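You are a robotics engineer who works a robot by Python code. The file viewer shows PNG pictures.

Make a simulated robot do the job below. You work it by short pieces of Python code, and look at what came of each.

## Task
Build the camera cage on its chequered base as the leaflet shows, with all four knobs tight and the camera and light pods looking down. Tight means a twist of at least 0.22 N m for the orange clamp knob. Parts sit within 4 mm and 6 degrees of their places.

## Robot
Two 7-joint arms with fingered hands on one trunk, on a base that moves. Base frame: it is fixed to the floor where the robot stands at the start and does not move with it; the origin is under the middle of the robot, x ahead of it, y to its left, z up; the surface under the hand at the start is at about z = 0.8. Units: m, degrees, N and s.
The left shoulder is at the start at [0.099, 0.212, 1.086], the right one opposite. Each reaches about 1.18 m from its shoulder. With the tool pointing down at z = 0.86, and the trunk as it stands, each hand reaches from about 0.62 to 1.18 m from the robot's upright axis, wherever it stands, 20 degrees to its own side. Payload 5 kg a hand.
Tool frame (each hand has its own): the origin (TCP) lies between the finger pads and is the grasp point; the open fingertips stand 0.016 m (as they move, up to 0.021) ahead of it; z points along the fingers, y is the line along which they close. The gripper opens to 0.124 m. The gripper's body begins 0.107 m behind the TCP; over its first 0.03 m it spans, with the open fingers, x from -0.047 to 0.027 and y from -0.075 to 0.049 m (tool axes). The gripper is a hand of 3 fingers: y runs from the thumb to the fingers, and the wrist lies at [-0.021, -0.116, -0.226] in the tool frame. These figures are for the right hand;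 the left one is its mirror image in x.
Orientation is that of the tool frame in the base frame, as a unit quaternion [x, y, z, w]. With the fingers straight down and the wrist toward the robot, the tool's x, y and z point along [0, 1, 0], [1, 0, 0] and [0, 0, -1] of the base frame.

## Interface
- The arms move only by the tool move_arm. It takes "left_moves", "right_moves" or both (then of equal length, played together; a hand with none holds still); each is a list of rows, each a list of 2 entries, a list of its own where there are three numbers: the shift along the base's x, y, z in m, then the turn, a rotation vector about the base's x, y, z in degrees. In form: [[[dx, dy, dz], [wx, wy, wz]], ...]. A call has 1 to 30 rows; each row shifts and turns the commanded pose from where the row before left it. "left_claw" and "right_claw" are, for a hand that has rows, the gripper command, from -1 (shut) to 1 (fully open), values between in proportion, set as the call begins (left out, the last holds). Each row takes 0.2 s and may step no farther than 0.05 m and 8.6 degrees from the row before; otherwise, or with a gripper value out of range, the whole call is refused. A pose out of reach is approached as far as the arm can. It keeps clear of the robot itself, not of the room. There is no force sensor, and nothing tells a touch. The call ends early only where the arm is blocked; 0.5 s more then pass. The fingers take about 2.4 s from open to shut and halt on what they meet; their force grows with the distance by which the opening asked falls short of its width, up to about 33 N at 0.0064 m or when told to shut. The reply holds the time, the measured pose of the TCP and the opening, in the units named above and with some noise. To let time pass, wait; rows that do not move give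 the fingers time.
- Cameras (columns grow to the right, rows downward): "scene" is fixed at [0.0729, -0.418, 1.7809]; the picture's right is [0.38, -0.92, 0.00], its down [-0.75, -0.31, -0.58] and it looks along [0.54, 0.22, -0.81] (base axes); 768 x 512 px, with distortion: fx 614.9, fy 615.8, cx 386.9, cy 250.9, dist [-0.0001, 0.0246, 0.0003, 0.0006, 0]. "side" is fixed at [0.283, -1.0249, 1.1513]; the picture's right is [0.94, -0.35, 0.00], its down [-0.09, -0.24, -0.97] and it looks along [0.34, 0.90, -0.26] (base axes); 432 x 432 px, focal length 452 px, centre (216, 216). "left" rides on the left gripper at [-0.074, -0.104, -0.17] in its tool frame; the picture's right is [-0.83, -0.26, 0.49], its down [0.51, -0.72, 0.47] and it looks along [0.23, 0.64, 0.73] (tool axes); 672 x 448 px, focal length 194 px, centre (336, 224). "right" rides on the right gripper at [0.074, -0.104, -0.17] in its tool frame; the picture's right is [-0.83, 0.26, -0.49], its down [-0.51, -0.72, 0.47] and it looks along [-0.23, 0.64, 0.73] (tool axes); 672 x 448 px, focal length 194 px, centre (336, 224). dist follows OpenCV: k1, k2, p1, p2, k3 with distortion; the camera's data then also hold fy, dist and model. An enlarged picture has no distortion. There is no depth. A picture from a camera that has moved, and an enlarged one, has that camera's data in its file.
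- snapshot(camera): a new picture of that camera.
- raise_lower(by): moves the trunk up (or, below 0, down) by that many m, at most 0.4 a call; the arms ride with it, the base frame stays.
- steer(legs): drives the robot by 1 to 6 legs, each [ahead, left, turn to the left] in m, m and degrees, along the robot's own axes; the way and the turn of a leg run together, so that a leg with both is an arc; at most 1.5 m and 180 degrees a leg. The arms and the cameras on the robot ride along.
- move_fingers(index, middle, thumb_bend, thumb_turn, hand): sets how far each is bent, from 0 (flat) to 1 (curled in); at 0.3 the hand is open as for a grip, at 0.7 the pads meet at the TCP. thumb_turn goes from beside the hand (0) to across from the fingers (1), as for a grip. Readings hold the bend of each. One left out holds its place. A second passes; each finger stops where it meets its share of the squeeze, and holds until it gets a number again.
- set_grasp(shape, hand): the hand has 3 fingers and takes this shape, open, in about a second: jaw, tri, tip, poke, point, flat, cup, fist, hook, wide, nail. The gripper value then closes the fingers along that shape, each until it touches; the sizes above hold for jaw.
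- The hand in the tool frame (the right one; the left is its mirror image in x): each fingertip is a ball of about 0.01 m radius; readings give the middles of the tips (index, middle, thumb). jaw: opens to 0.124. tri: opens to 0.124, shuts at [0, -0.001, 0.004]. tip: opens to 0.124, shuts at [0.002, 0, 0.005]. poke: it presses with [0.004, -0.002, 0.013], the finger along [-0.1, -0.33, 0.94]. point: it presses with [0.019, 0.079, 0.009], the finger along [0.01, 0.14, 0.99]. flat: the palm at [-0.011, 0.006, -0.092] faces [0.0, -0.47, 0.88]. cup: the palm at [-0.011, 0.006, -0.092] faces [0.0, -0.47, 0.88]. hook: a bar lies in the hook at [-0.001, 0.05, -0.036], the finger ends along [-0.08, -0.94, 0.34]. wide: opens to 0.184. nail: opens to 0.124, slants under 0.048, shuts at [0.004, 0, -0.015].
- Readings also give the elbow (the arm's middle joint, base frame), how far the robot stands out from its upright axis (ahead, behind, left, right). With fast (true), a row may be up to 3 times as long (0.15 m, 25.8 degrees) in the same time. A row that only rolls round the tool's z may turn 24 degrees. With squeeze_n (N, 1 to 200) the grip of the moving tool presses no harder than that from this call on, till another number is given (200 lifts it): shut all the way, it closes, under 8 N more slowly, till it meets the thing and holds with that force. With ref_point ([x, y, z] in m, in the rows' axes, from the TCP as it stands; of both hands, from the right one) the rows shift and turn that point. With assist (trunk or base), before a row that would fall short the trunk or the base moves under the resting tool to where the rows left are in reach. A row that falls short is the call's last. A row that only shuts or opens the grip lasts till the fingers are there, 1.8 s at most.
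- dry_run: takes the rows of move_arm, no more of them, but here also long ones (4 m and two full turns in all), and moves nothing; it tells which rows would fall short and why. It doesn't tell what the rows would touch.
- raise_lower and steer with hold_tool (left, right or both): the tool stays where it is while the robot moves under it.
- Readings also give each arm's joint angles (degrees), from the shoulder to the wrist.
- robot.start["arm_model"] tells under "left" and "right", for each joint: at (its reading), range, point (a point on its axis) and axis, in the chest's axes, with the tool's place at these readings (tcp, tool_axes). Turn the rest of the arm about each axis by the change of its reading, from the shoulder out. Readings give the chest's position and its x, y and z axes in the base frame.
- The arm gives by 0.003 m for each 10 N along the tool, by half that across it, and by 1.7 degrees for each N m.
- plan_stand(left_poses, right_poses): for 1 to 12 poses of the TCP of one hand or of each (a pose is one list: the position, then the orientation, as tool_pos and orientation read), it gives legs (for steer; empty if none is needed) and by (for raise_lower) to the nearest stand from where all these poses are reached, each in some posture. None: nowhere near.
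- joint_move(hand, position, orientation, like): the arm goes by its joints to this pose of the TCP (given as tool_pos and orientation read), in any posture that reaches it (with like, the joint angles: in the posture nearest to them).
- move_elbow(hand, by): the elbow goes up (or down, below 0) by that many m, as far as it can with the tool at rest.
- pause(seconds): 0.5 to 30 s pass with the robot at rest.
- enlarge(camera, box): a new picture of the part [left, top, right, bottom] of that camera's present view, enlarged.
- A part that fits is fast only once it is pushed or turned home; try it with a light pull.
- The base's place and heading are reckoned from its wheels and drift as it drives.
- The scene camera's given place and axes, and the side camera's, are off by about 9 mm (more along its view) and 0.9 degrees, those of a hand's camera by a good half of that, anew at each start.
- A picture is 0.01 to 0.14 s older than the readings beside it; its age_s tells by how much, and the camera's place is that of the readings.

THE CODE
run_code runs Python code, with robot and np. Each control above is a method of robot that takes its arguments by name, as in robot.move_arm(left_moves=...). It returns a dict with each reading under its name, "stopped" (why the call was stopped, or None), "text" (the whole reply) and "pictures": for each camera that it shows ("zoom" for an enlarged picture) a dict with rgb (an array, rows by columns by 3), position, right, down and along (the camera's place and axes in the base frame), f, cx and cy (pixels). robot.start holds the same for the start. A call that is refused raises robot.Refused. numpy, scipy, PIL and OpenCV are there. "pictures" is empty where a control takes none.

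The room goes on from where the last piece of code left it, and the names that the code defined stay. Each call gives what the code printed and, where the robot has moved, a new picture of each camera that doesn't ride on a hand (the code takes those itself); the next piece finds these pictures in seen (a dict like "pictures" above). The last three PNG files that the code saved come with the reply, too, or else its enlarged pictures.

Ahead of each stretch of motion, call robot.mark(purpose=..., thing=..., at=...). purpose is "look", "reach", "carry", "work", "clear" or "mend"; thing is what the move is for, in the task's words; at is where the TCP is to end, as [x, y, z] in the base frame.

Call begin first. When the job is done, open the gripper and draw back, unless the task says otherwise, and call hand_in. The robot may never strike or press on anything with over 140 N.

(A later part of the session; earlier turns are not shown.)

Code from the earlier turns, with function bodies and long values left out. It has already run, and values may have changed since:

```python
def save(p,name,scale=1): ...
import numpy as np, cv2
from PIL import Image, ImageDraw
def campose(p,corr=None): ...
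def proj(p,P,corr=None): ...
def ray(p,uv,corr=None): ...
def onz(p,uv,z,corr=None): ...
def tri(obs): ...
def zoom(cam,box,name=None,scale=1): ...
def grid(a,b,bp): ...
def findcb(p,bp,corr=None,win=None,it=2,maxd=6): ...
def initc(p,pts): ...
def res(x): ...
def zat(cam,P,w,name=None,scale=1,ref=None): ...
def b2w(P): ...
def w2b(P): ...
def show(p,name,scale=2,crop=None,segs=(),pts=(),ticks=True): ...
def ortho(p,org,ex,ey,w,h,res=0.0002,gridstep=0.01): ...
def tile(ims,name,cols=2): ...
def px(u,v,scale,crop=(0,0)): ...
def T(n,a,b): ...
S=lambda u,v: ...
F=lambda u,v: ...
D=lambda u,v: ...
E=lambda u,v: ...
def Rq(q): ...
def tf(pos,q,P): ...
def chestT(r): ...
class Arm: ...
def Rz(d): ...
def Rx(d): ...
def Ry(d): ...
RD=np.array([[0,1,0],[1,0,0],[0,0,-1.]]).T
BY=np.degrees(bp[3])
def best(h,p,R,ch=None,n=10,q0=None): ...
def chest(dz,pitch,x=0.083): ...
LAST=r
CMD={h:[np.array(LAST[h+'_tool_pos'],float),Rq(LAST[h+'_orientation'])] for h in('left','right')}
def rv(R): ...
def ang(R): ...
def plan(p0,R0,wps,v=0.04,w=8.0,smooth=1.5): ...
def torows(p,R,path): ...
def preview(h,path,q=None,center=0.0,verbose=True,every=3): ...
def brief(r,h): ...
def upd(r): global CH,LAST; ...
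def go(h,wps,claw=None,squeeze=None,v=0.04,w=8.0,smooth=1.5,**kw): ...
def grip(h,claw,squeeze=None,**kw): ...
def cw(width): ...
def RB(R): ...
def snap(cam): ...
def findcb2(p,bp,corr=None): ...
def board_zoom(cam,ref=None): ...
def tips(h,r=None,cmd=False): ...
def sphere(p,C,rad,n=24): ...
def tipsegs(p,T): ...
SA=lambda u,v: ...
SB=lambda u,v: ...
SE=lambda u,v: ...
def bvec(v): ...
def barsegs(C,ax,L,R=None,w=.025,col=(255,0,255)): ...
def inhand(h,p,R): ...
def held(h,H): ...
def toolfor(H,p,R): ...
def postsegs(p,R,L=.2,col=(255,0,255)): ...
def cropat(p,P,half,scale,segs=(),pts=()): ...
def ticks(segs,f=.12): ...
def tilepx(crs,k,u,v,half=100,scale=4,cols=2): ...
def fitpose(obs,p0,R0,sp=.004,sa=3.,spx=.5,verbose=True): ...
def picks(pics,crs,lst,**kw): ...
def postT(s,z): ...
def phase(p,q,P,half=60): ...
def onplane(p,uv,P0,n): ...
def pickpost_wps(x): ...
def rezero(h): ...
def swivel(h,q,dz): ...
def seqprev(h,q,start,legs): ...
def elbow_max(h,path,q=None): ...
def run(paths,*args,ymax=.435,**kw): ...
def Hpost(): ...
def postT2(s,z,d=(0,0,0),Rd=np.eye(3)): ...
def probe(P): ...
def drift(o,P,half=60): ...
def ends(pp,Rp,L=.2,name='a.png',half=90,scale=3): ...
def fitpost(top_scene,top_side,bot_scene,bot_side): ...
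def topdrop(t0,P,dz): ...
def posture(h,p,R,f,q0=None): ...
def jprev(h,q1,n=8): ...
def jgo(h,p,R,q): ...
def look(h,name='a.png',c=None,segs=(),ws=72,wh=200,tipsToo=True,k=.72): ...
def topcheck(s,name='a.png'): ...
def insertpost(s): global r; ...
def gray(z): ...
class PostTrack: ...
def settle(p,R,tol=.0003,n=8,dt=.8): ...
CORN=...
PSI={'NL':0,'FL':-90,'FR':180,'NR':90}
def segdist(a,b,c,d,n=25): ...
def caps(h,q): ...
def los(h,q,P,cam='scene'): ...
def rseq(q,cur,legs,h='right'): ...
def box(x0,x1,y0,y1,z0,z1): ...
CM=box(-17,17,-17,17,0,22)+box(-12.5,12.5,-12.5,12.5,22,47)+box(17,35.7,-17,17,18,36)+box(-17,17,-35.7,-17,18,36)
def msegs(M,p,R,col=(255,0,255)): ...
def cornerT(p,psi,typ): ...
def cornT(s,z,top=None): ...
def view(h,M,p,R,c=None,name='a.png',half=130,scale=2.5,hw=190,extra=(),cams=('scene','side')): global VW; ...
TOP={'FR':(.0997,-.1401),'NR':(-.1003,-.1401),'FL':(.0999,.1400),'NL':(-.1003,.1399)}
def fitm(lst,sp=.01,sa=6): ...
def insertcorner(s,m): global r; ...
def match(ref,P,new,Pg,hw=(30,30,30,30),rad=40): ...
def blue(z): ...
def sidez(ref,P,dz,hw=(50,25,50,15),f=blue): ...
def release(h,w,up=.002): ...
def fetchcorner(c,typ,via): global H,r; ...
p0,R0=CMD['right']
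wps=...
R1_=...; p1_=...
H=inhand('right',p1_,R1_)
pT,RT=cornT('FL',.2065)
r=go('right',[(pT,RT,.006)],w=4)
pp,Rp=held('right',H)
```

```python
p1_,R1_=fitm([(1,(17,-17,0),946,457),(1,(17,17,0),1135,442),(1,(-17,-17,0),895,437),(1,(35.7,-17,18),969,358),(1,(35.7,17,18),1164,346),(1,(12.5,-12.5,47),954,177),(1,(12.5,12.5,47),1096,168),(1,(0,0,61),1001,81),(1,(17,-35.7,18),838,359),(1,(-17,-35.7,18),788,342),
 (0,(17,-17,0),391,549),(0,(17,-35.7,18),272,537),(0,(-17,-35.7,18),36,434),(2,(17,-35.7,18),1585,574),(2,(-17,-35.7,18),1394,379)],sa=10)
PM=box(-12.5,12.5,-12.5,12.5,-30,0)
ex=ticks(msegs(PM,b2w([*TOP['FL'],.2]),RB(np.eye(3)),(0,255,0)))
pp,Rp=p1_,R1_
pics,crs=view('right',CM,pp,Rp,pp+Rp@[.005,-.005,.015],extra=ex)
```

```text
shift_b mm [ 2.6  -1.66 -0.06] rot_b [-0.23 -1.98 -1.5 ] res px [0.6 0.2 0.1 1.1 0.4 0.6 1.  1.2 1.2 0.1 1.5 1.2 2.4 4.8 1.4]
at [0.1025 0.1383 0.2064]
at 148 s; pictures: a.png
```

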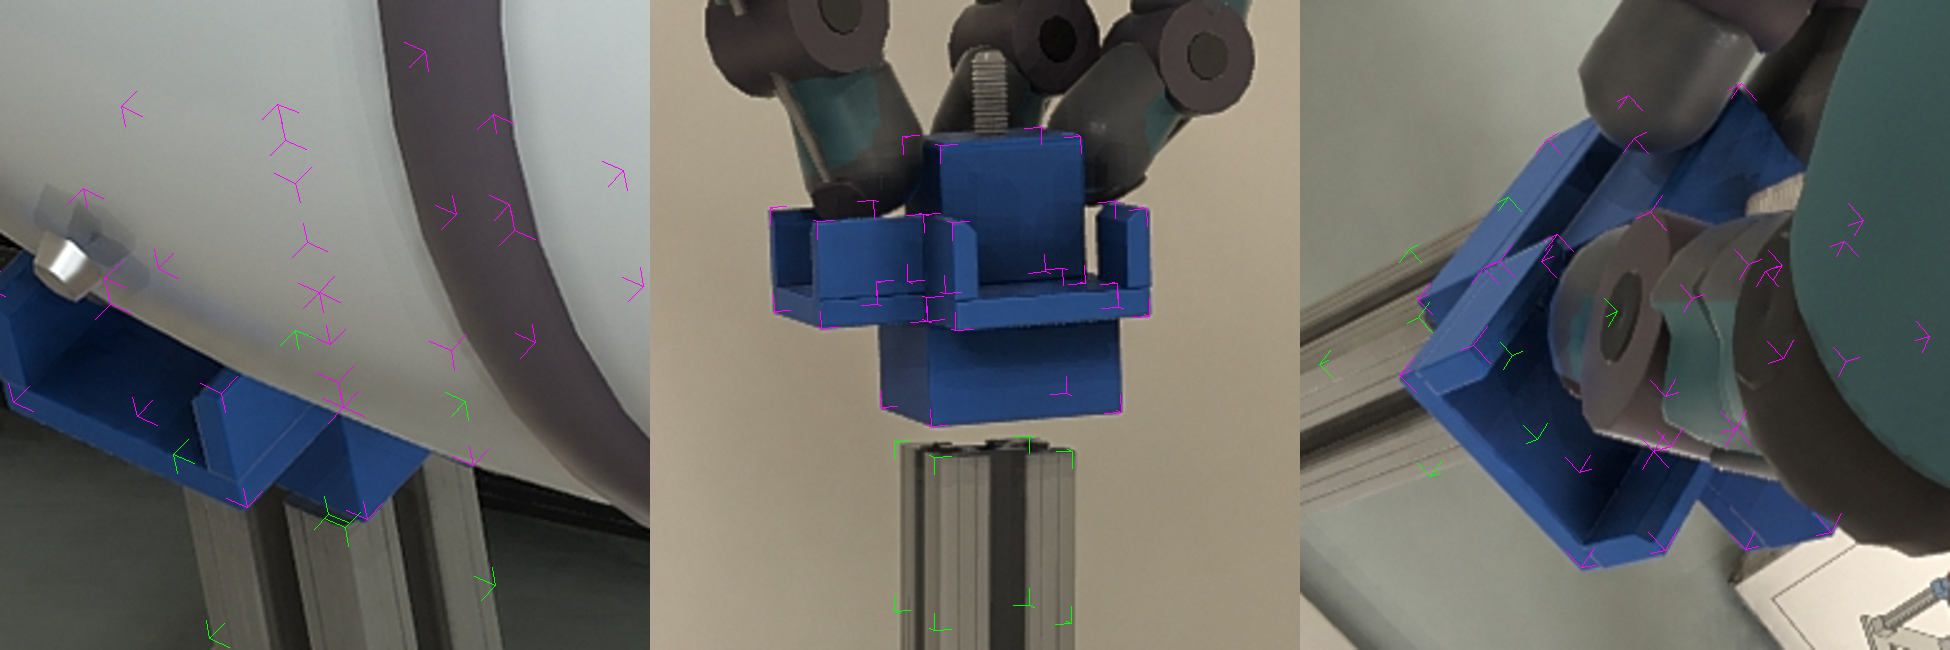

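```python
H=inhand('right',p1_,R1_)
z=insertcorner('FL',(17,-17,0))
pp,Rp=b2w([*TOP['FL'],.182]),RB(Rz(PSI['FL'])); pics,crs=view('right',CM,pp,Rp,pp+Rp@[.005,-.005,.02]); print(r['right_fingertips'])
```

```text
right t 148.8 stop None pos_b [0.0952 0.1525 0.2449] dev [-2.3  1.   4.9] [-0.2 -0.1 -0.3] w 0.0145 q [105.5, 20.8, -97.3, 94.7, 51.5, -73.2, 69.5] elb_b [-0.123 -0.305  0.524]
z 0.1940362615485236 [-0.003   0.     -0.0124] 0.99
right t 149.9 stop None pos_b [0.0954 0.1531 0.2324] dev [-2.1  1.6  7.4] [-0.2 -0.2 -0.4] w 0.0146 q [104.9, 20.5, -98.3, 94.3, 50.6, -72.4, 70.3] elb_b [-0.126 -0.304  0.52 ]
z 0.18228798053258544 [-0.0034  0.     -0.0242] 0.99
[[0.0093, 0.009, 0.003], [-0.015, 0.0184, 0.0046], [-0.0003, -0.0195, 0.0038]]
at 150 s; pictures: scene, side, a.png
```

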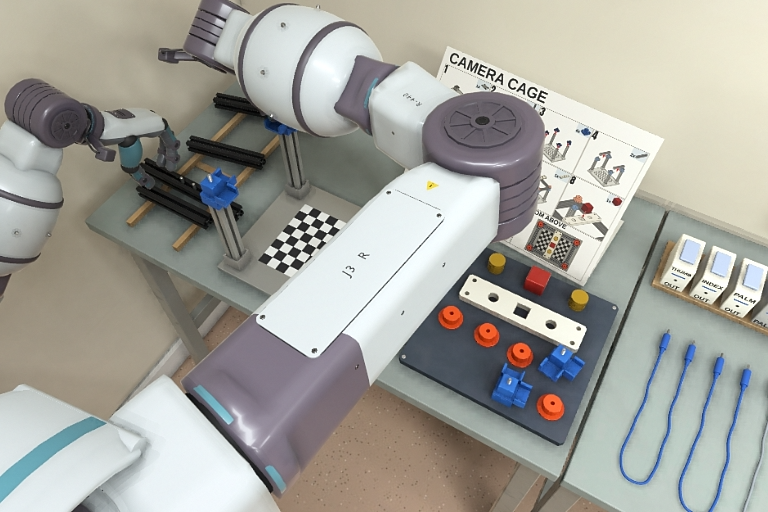

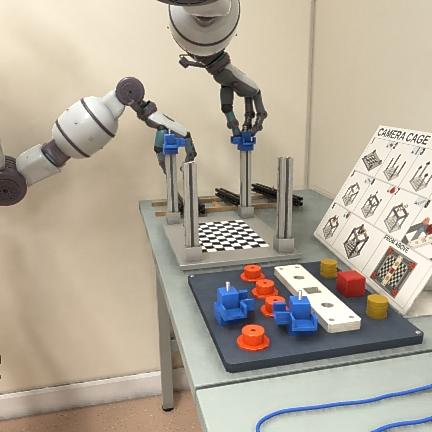

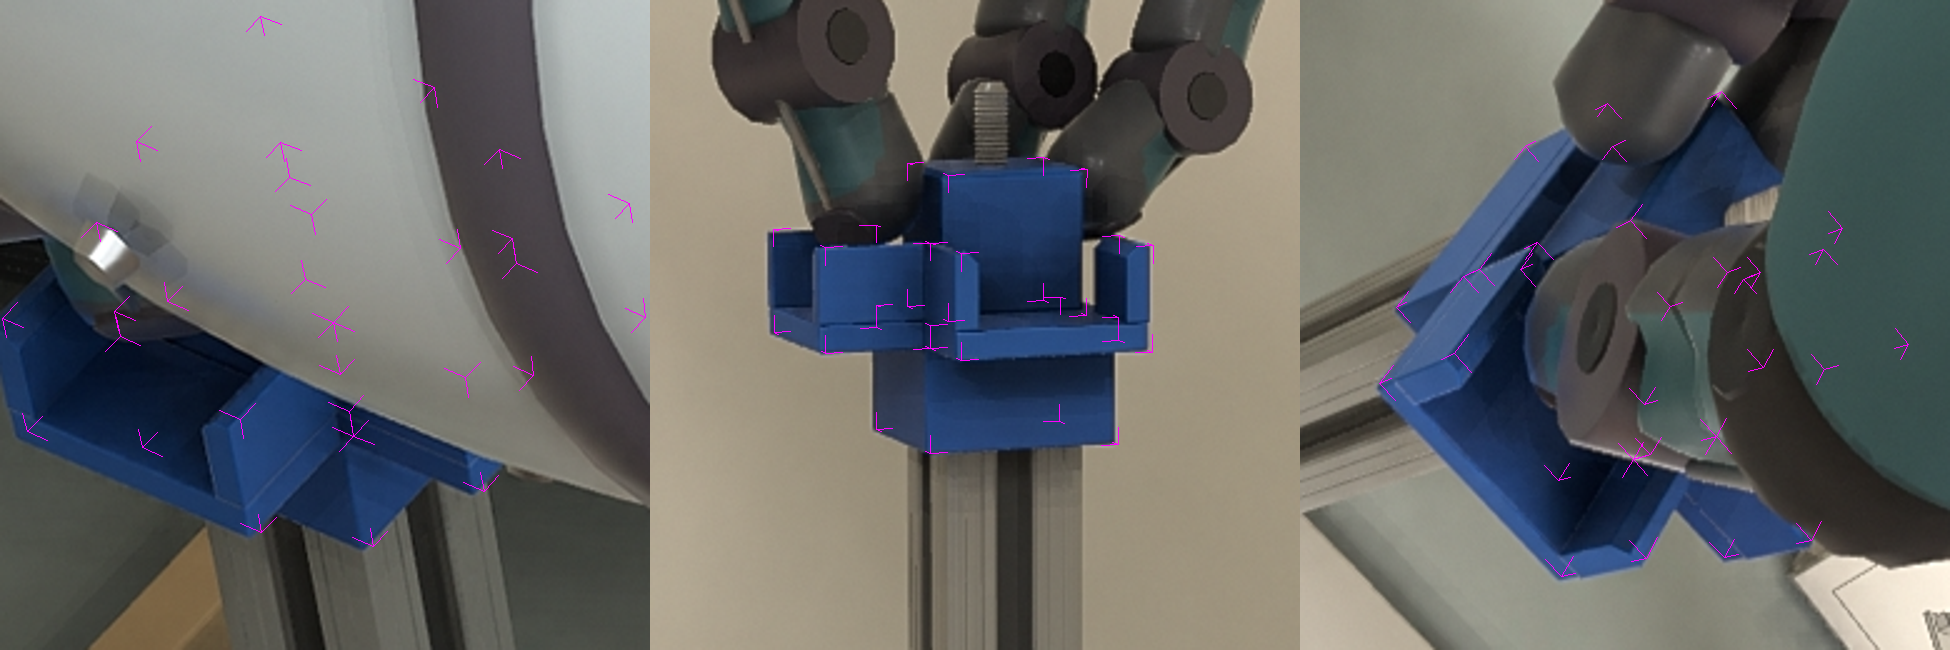

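```python
def cornerT(p,psi,typ,off=.0018):
    R=Rz(psi+(90 if typ=='A' else 180))@RD
    return np.asarray(p)+[0,0,.0445]+R@np.array([off,0,0]),R
def reachcorner(c,typ,via,off=.0018):
    global r
    p0,R0=CMD['right']; a_=cornerT(*CORN[c],typ,off)
    robot.mark(purpose='reach',thing='next blue corner piece',at=a_[0].tolist())
    wps=[(p0+[0,0,.005],R0,.004,2),(p0+[0,0,.05],R0,.025)]+via+[(a_[0]+[0,0,.08],a_[1]),(a_[0]+[0,0,.025],a_[1],.025),(*a_,.012)]
    rseq(np.radians(LAST['right_joint angles']),CMD['right'],[('c',wps)])
    r=go('right',wps,claw=cw(.034))
    return look('right',segs=ticks(msegs(CM,CORN[c][0],Rz(CORN[c][1]))))
a,b,e=reachcorner(3,'A',[(b2w([-.03,-.15,.29]),Rz(50)@RD),(np.array([.53,-.40,1.05]),Rz(80)@RD)])
```

```text
c marg 24 err 0.000 [  89   79 -104   98  125  -52  -89] elb [ 0.15 -0.67  1.3 ] los palm 0.029 | palm 0.094
right t 156.7 stop None pos_b [-0.0968 -0.4039  0.049 ] dev [-2.1  0.9  5.1] [ 0.2 -0.1 -0.4] w 0.0351 q [88.2, 79.7, -101.9, 98.9, 124.9, -52.5, -88.2] elb_b [-0.43  -0.674  0.482]
at 157 s; pictures: scene, side, a.png
```

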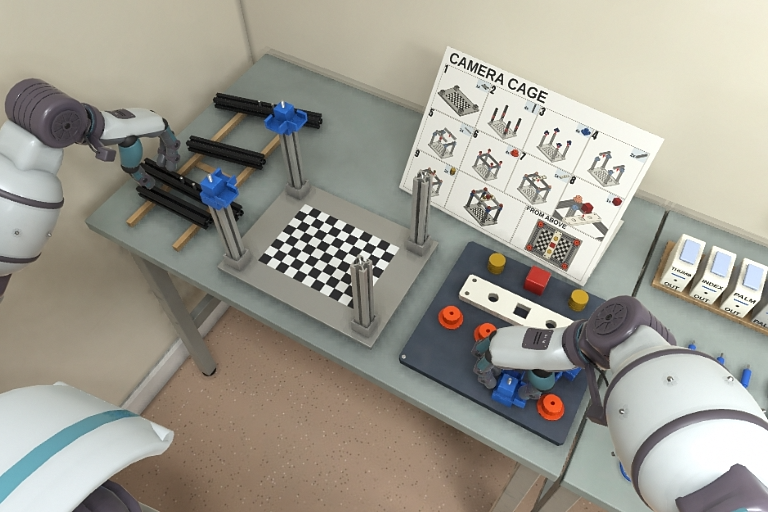

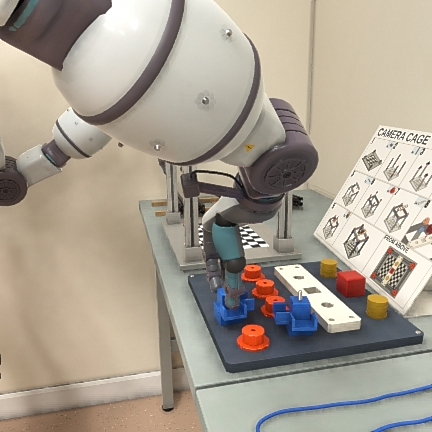

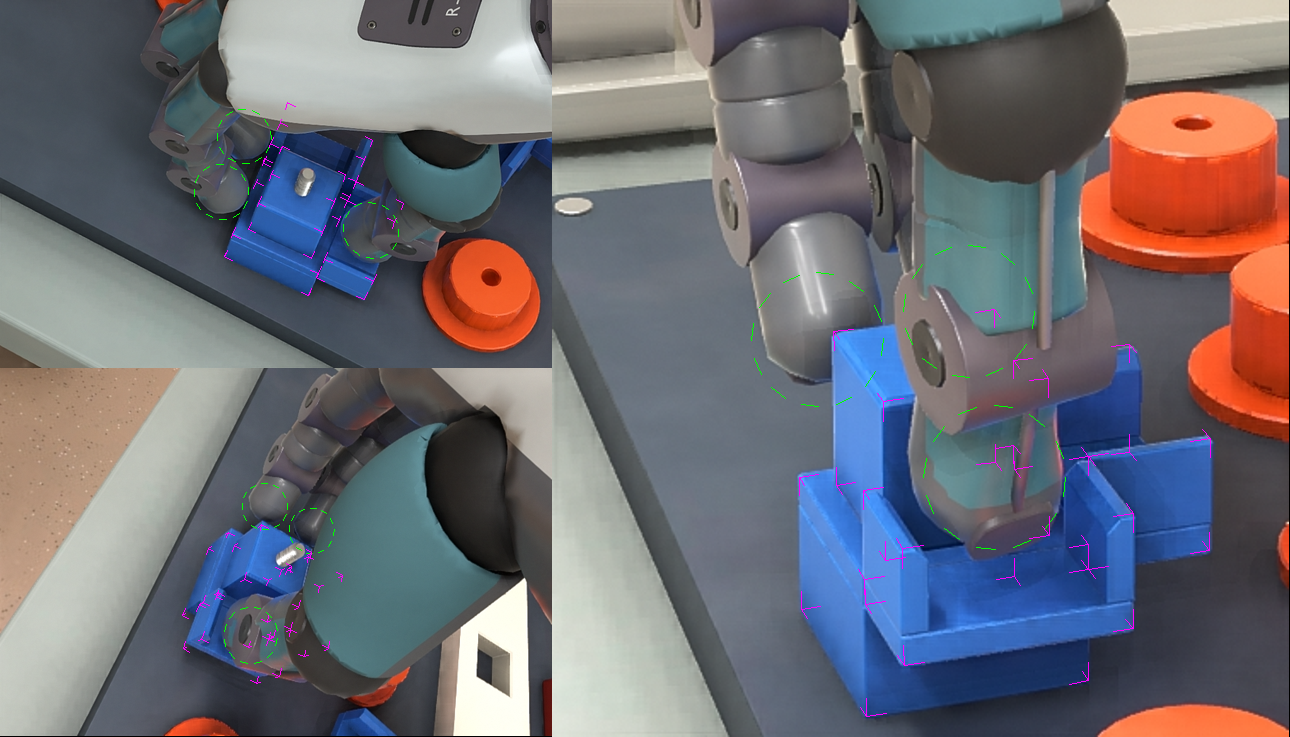

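```python
r=grip('right',-1,squeeze=8); print(r['right_fingertips'])
H=inhand('right',CORN[3][0],Rz(CORN[3][1]))
a,b,e=look('right',segs=ticks(msegs(CM,CORN[3][0],Rz(CORN[3][1]))))
p0,R0=CMD['right']; pT,RT=cornT('NR',.208)
wps=[(p0+[0,0,.03],R0,.02),(p0+[0,0,.15],Rz(20)@R0),(pT+bvec([0,-.07,.02]),Rz(-15)@RT),(pT+bvec([0,-.015,.015]),RT),(pT,RT,.015)]
q=rseq(np.radians(LAST['right_joint angles']),CMD['right'],[('NR',wps)])
```

```text
right t 157.8 stop None pos_b [-0.0968 -0.404   0.0492] dev [-2.1  0.8  5.3] [ 0.2 -0.1 -0.4] w 0.0247 q [88.2, 79.7, -101.9, 98.9, 124.9, -52.5, -88.2] elb_b [-0.426 -0.675  0.484]
[[0.0094, 0.0221, 0.005], [-0.0144, 0.0218, 0.0045], [0.0006, -0.0206, 0.0029]]
   NR marg 13 err 0.000 [ 104   46  -94  104  121 -101 -113] elb [ 0.39 -0.53  1.33] los palm 0.024 | palm 0.097
at 158 s; pictures: scene, side, a.png
```

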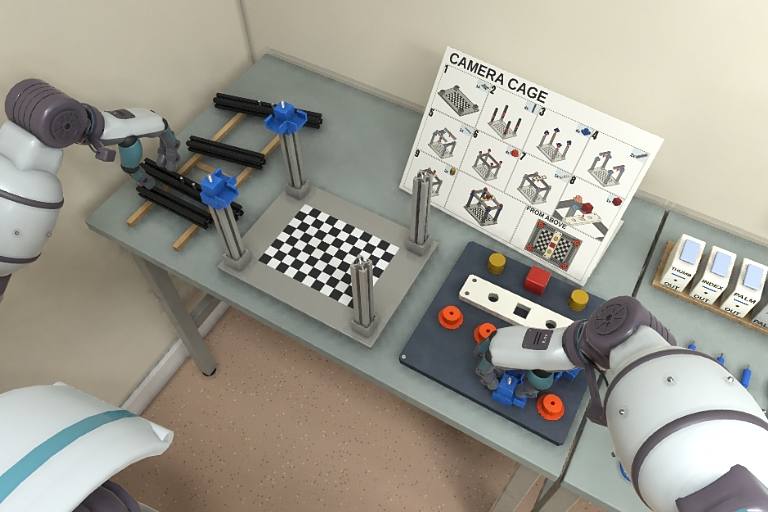

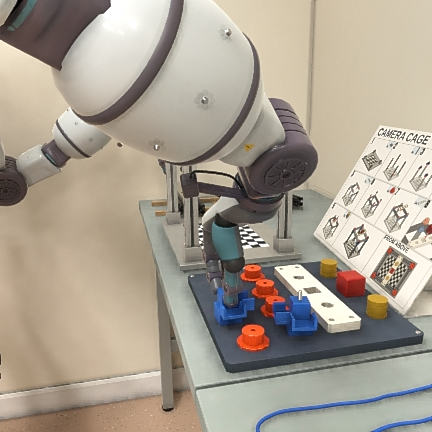

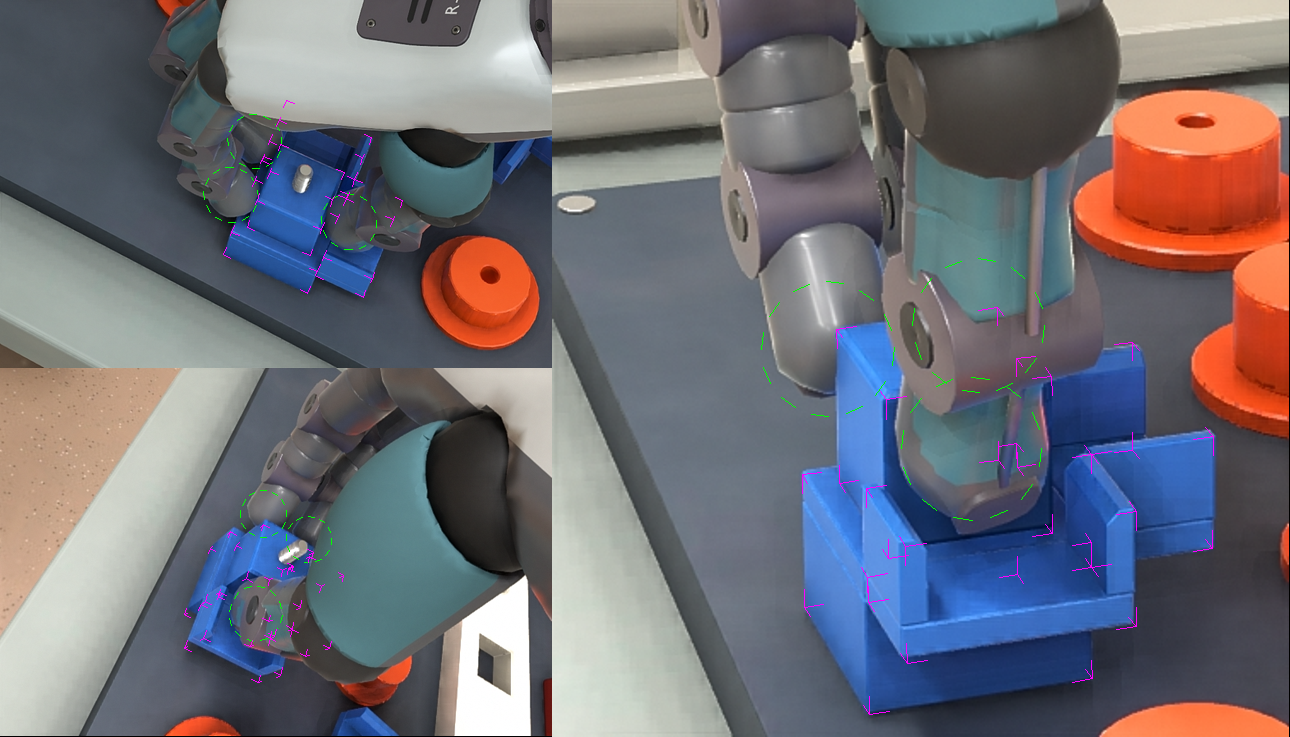

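```python
robot.mark(purpose='carry',thing='blue corner piece to the near right post',at=cornT('NR',.182)[0].tolist())
r=go('right',wps); print(r['right_fingertips'])
ex=ticks(msegs(PM,b2w([*TOP['NR'],.2]),RB(np.eye(3)),(0,255,0)))
pp,Rp=held('right',H); pics,crs=view('right',CM,pp,Rp,pp+Rp@[.005,-.005,.02],extra=ex,half=150,scale=650/300)
```

```text
right t 161.5 stop None pos_b [-0.1048 -0.14    0.2573] dev [-4.3  2.5  4.8] [-0.1  0.1 -0.2] w 0.022 q [104.8, 46.6, -94.6, 104.5, 122.1, -100.5, -112.7] elb_b [-0.205 -0.505  0.524]
[[0.009, 0.0207, 0.0048], [-0.0145, 0.0202, 0.0032], [0.0005, -0.021, 0.004]]
at 162 s; pictures: scene, side, a.png
```

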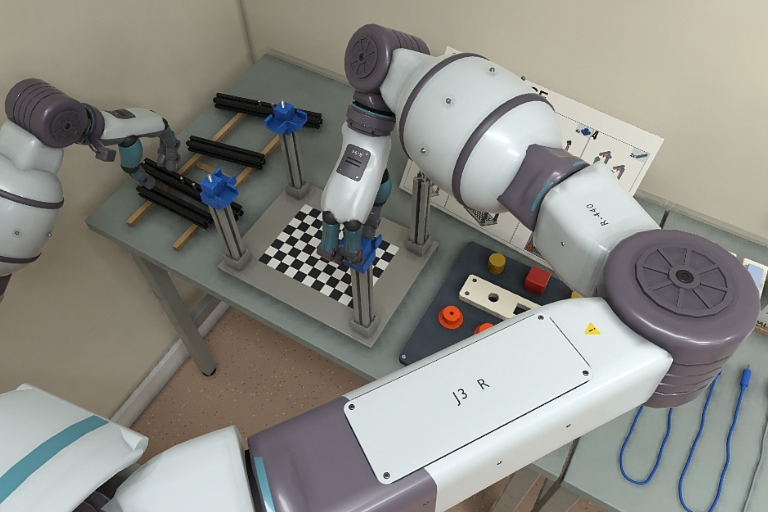

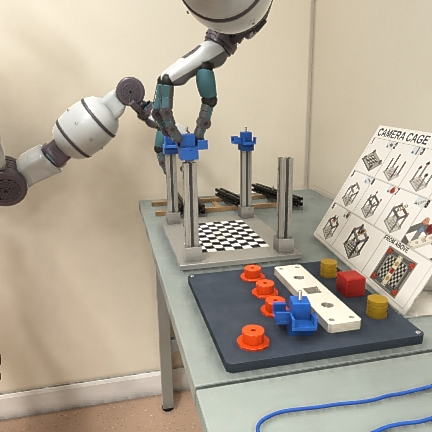

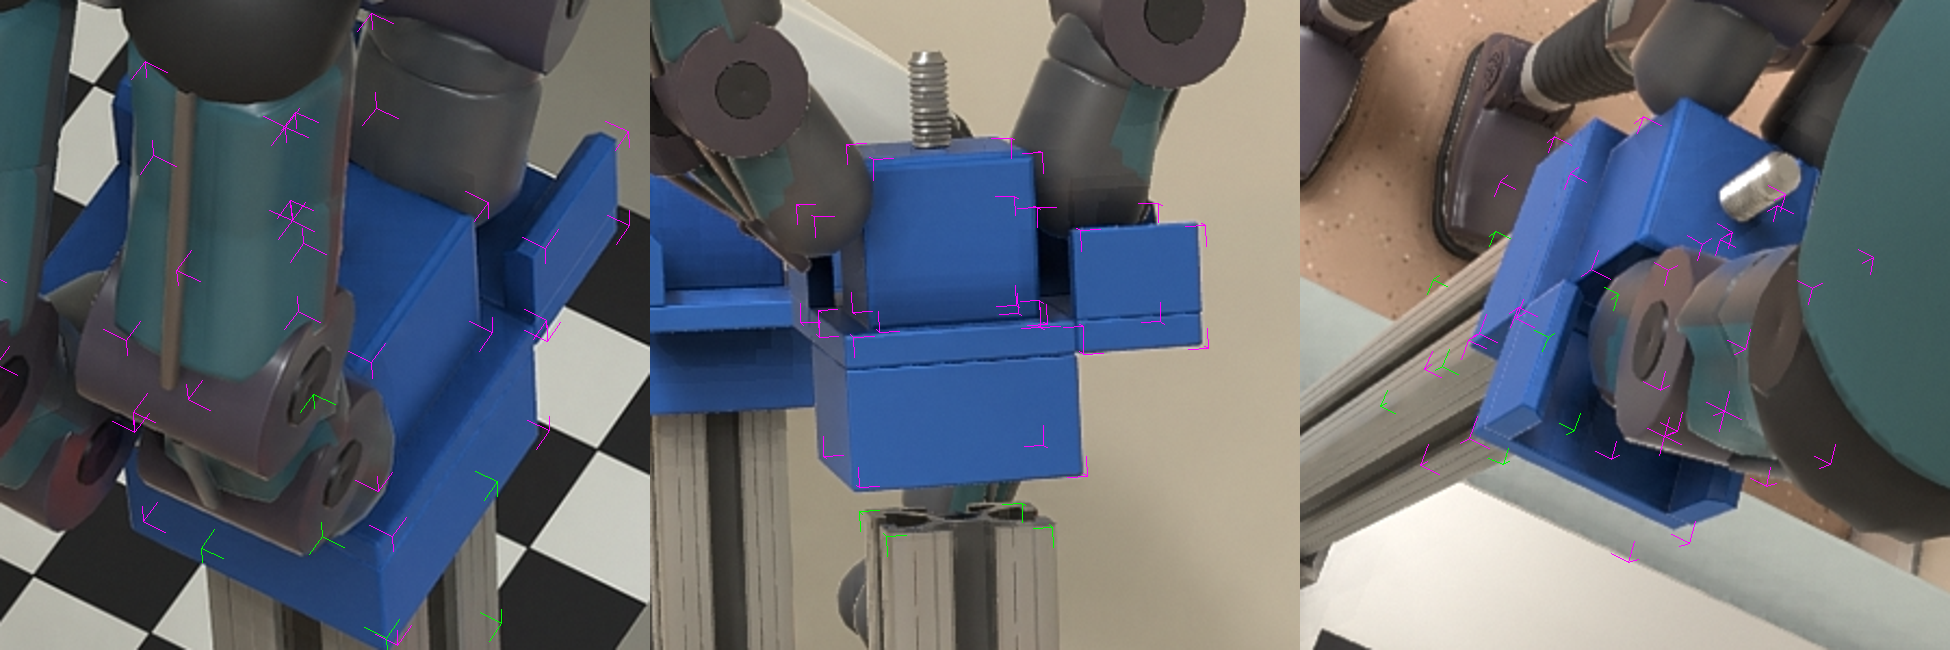

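```python
p1_,R1_=fitm([(1,(-17,17,0),854,491),(1,(-17,-17,0),1083,475),(1,(17,17,0),820,461),(1,(-17,-35.7,18),1203,344),(1,(-17,17,22),848,340),(1,(-12.5,-12.5,47),1034,153),(1,(0,0,61),928,52),
 (0,(-17,17,0),386,647),(0,(-17,-17,0),538,433),(0,(17,17,0),131,528),(0,(-17,17,22),380,541),(0,(-12.5,-12.5,47),474,214),(0,(-17,-35.7,18),617,229)],sa=10)
pp,Rp=p1_,R1_
pics,crs=view(None,CM,pp,Rp,pp+Rp@[0,0,.01],extra=ex,half=160,scale=2.8)
```

```text
shift_b mm [-0.62  1.11 -0.29] rot_b [ 0.03 -0.87 -0.01] res px [0.1 0.8 1.1 1.4 0.9 0.9 1.  0.5 0.9 2.1 0.4 3.1 1.3]
at [-0.1009 -0.139   0.2077]
at 162 s; pictures: none, as the robot has not moved
```

View a.png

```text
The path a.png is not an absolute path, it should start with `/`. Maybe you meant /a.png?
```

```python
import os; print(os.getcwd())
pics,crs=view(None,CM,pp,Rp,pp+Rp@[0,0,.005],extra=ex,half=160,scale=2.5,name='b.png')
Image.open('b.png').crop((0,0,1600,800)).save('b.png')
```

```text
/workdir/runs/start0
at 162 s; pictures: b.png
```

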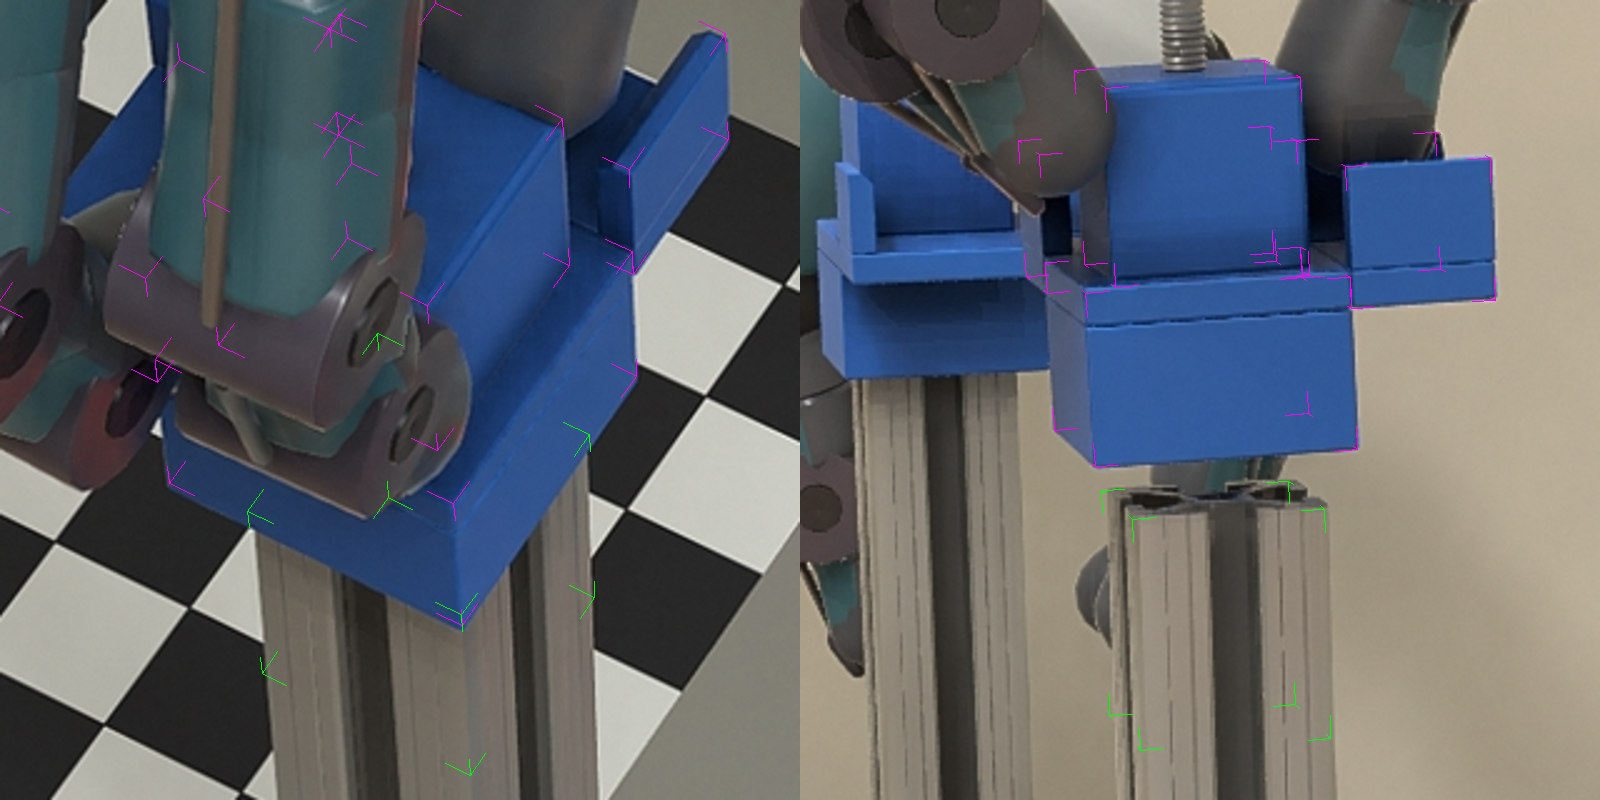

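```python
TOP['NR']=(-.1000,-.1403)
H=inhand('right',p1_,R1_)
z=insertcorner('NR',(-17,-17,0))
pp,Rp=b2w([*TOP['NR'],.182]),RB(Rz(PSI['NR'])); pics,crs=view('right',CM,pp,Rp,pp+Rp@[.005,-.005,.02],half=150,scale=650/300); print(r['right_fingertips'])
```

```text
right t 162.9 stop None pos_b [-0.1016 -0.1411  0.2424] dev [-2.6  2.5  3.6] [ 0.  -0.1 -0.3] w 0.022 q [103.5, 46.4, -94.7, 103.6, 121.6, -100.3, -113.8] elb_b [-0.206 -0.501  0.511]
z 0.19366339784038344 [ 0.0017  0.     -0.014 ] 1.0
right t 164.0 stop None pos_b [-0.1026 -0.1413  0.2311] dev [-3.6  2.4  7.3] [ 0.  -0.1 -0.3] w 0.022 q [103.1, 46.2, -95.7, 103.3, 120.9, -99.3, -114.4] elb_b [-0.204 -0.5    0.51 ]
z 0.18207734169312406 [ 0.0013 -0.     -0.0256] 1.0
[[0.009, 0.0207, 0.0048], [-0.0145, 0.0202, 0.0032], [0.0005, -0.021, 0.004]]
at 164 s; pictures: scene, side, a.png
```

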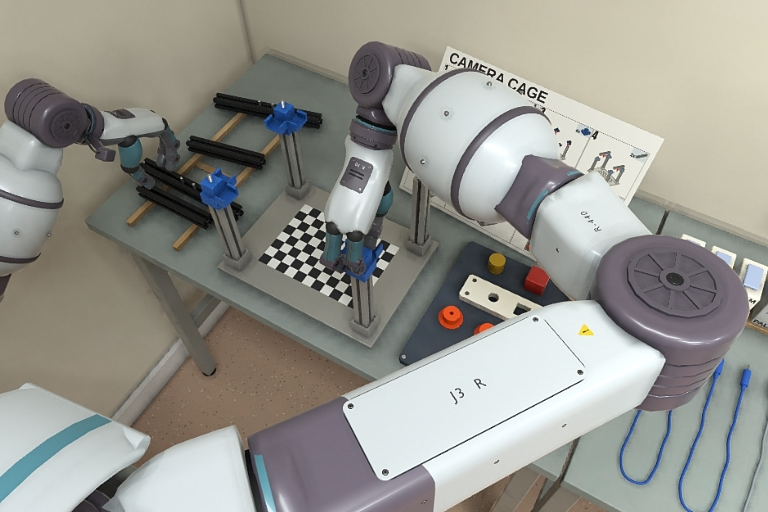

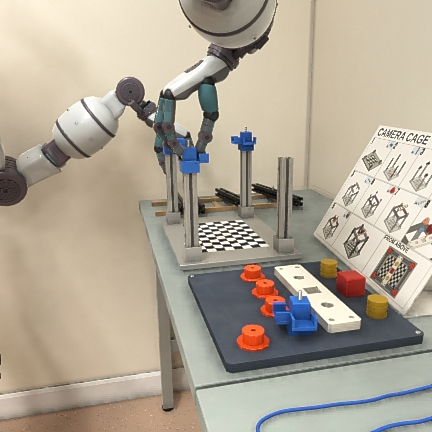

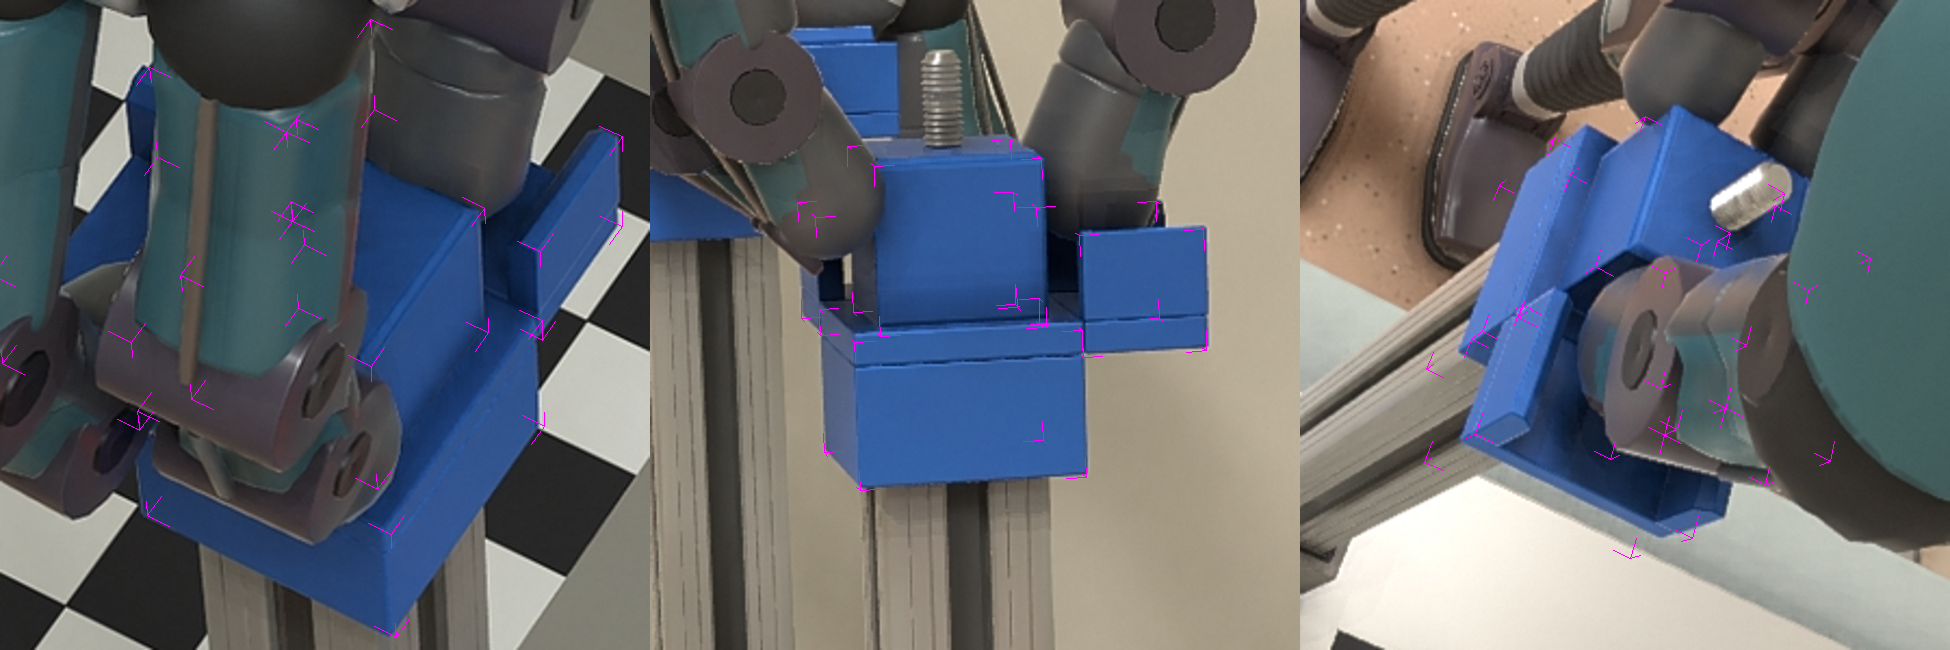

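```python
a,b,e=reachcorner(4,'B',[(b2w([-.07,-.27,.27]),Rz(135)@RD),(np.array([.585,-.47,1.0]),Rz(90)@RD)],off=.002)
```

```text
c marg 13 err 0.000 [  89   75 -101   84  131  -51  -85] elb [ 0.19 -0.66  1.29] los palm 0.040 | palm 0.093
right t 169.9 stop None pos_b [-0.0061 -0.4591  0.0487] dev [-2.5  1.2  4.8] [ 0.  0. -0.] w 0.0333 q [89.2, 75.3, -101.4, 84.6, 130.6, -51.1, -84.6] elb_b [-0.395 -0.659  0.478]
at 170 s; pictures: scene, side, a.png
```

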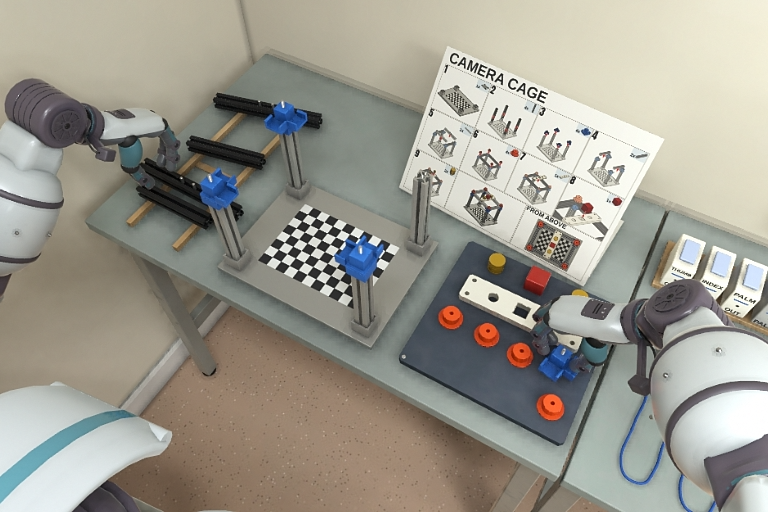

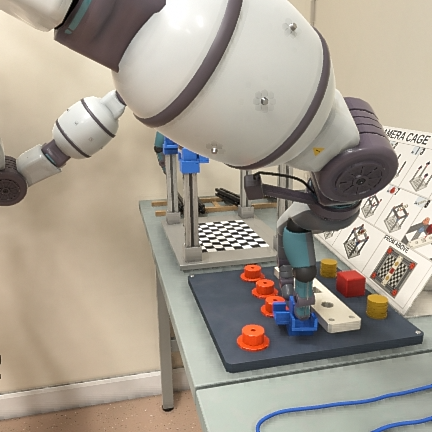

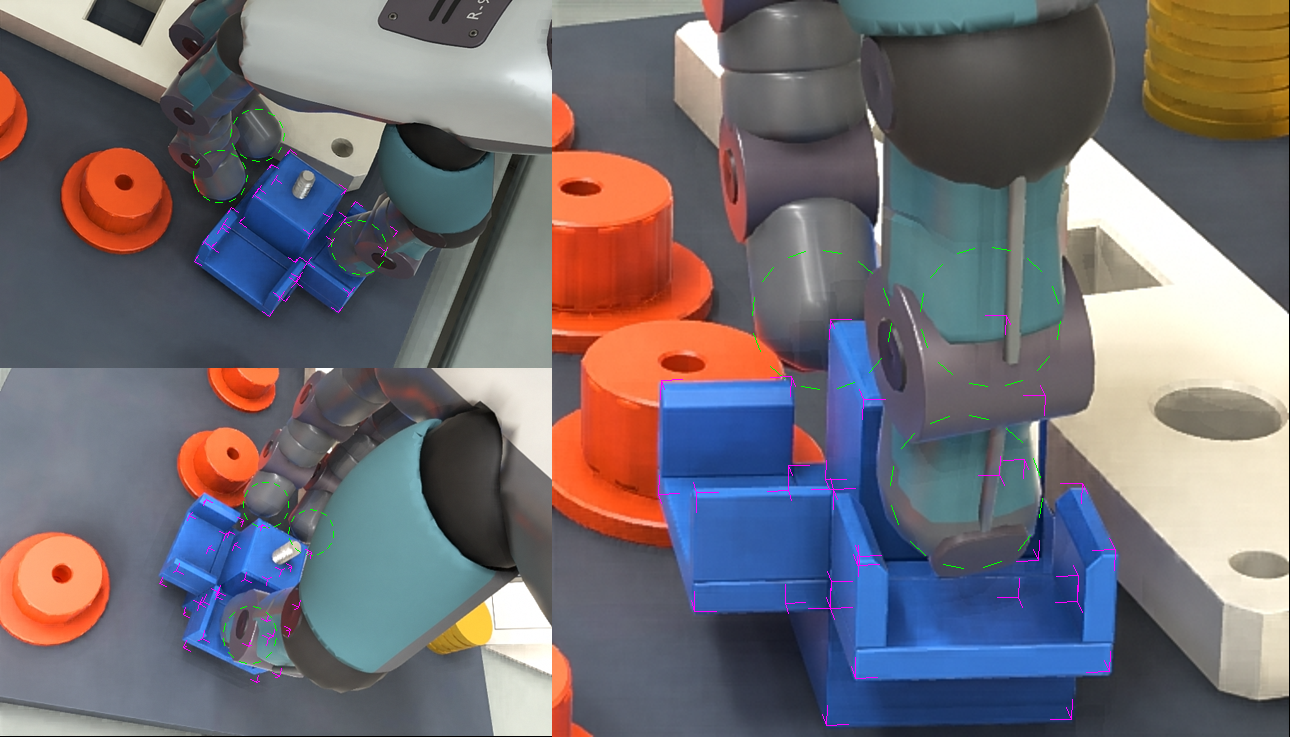

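```python
r=grip('right',-1,squeeze=8); ft=np.array(r['right_fingertips']); print(ft)
H=inhand('right',CORN[4][0],Rz(CORN[4][1]))
p0,R0=CMD['right']; pT,RT=cornT('FR',.208)
wps=[(p0+[0,0,.03],R0,.02),(p0+[0.02,.03,.16],Rz(-15)@R0),(pT+bvec([-.01,-.08,.025]),Rz(15)@RT),(pT+bvec([0,-.015,.015]),RT),(pT,RT,.015)]
q=rseq(np.radians(LAST['right_joint angles']),CMD['right'],[('FR',wps)])
if ft[:2,1].min()>.018 and ft[2,1]<-.018:
    robot.mark(purpose='carry',thing='blue corner piece to the far right post',at=cornT('FR',.182)[0].tolist())
    r=go('right',wps); print(r['right_fingertips'])
    ex=ticks(msegs(PM,b2w([*TOP['FR'],.2]),RB(np.eye(3)),(0,255,0)))
    pp,Rp=held('right',H); pics,crs=view('right',CM,pp,Rp,pp+Rp@[.005,-.005,.018],extra=ex,half=150,scale=650/300)
else: look('right')
```

```text
right t 171.2 stop None pos_b [-0.0061 -0.4592  0.0487] dev [-2.5  1.1  4.8] [ 0.  0. -0.] w 0.0214 q [89.2, 75.3, -101.4, 84.6, 130.6, -51.1, -84.6] elb_b [-0.395 -0.661  0.48 ]
[[ 0.0077  0.02    0.0057]
 [-0.0155  0.0216  0.0051]
 [ 0.0002 -0.021   0.0032]]
   FR marg 33 err 0.000 [ 109   52 -101  110   54  -69   74] elb [ 0.36 -0.57  1.35] los bulge -0.002 | palm 0.098
right t 174.9 stop None pos_b [ 0.0974 -0.1374  0.2559] dev [-2.2  1.   3.4] [-0.2  0.2  0.2] w 0.0212 q [107.6, 52.3, -98.6, 110.5, 53.3, -69.8, 73.7] elb_b [-0.236 -0.543  0.536]
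[[0.0079, 0.0188, 0.0057], [-0.0162, 0.0213, 0.005], [0.0002, -0.021, 0.0032]]
at 175 s; pictures: scene, side, a.png
```

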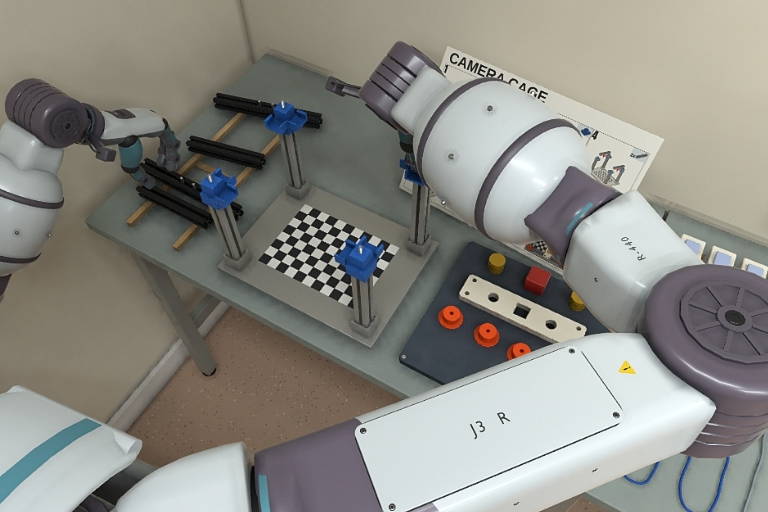

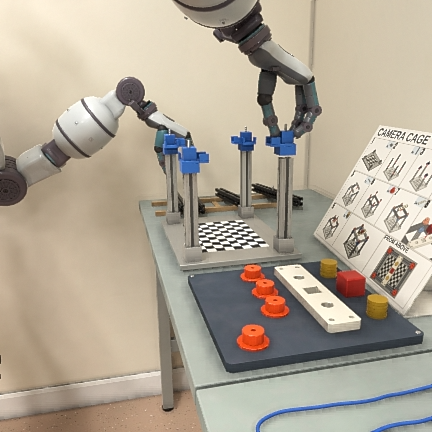

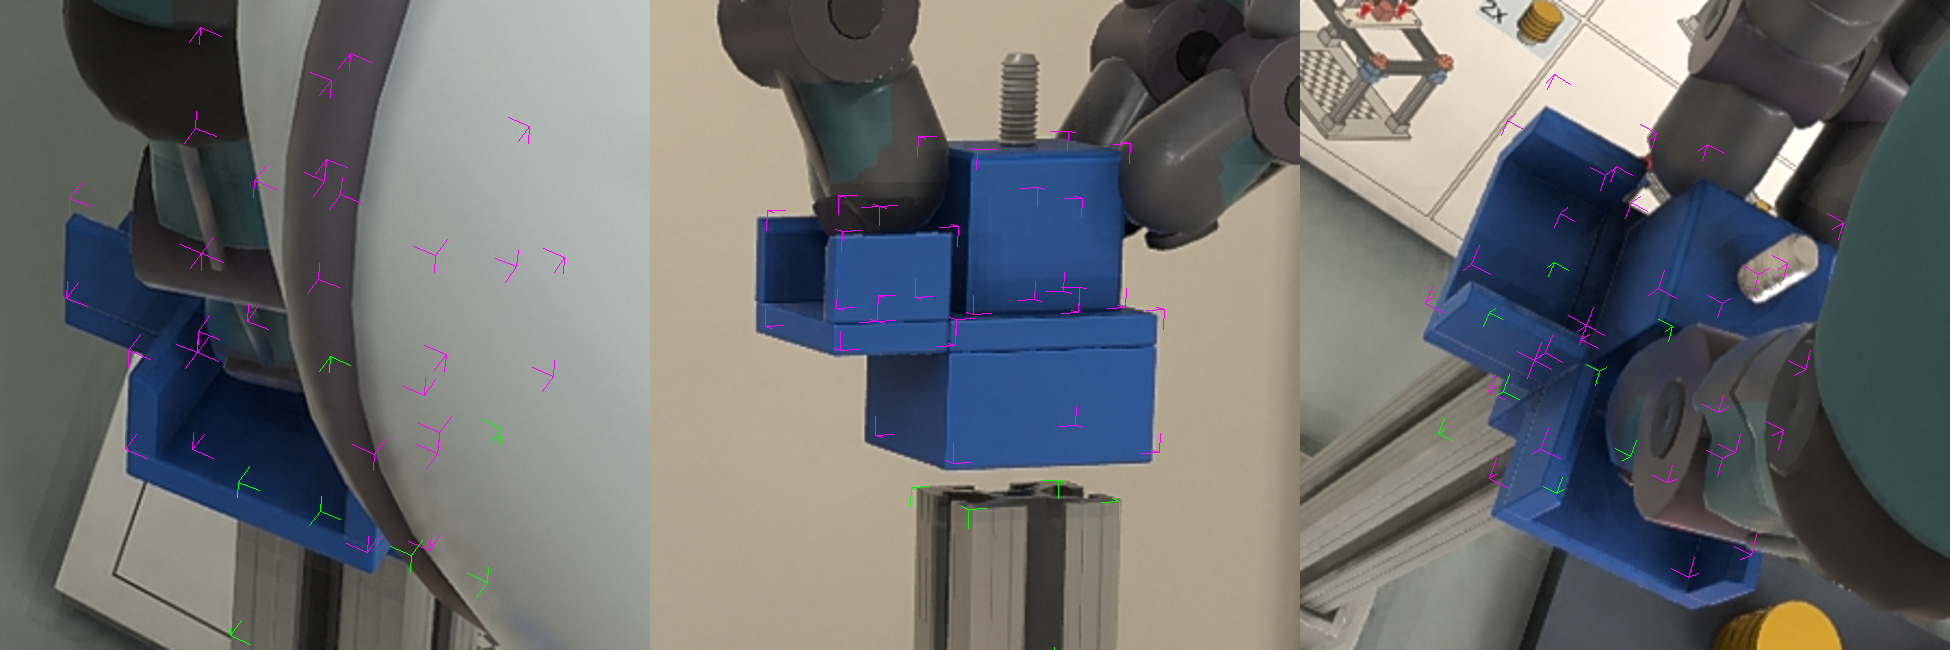

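```python
p1_,R1_=fitm([(1,(17,17,0),946,468),(1,(-17,17,0),1152,461),(1,(17,-17,0),865,440),(1,(35.7,17,18),835,355),(1,(35.7,-17,18),757,331),(1,(-17,17,22),1157,315),(1,(12.5,12.5,47),970,152),(1,(-12.5,12.5,47),1119,152),(1,(0,0,61),1020,53),
 (0,(35.7,17,18),373,573),(0,(35.7,-17,18),127,472),(0,(17,-35.7,18),65,320)],sa=10)
pp,Rp=p1_,R1_
pics,crs=view(None,CM,pp,Rp,pp+Rp@[0.005,0,.005],extra=ex,half=160,scale=2.5,name='b.png')
Image.open('b.png').crop((0,0,1600,800)).save('b.png')
```

```text
shift_b mm [-2.04 -1.03 -0.71] rot_b [-0.23  0.35  1.17] res px [0.1 1.2 0.6 0.5 0.8 0.5 1.2 2.  1.3 2.1 1.2 0.4]
at [ 0.0977 -0.1411  0.2073]
at 175 s; pictures: b.png
```

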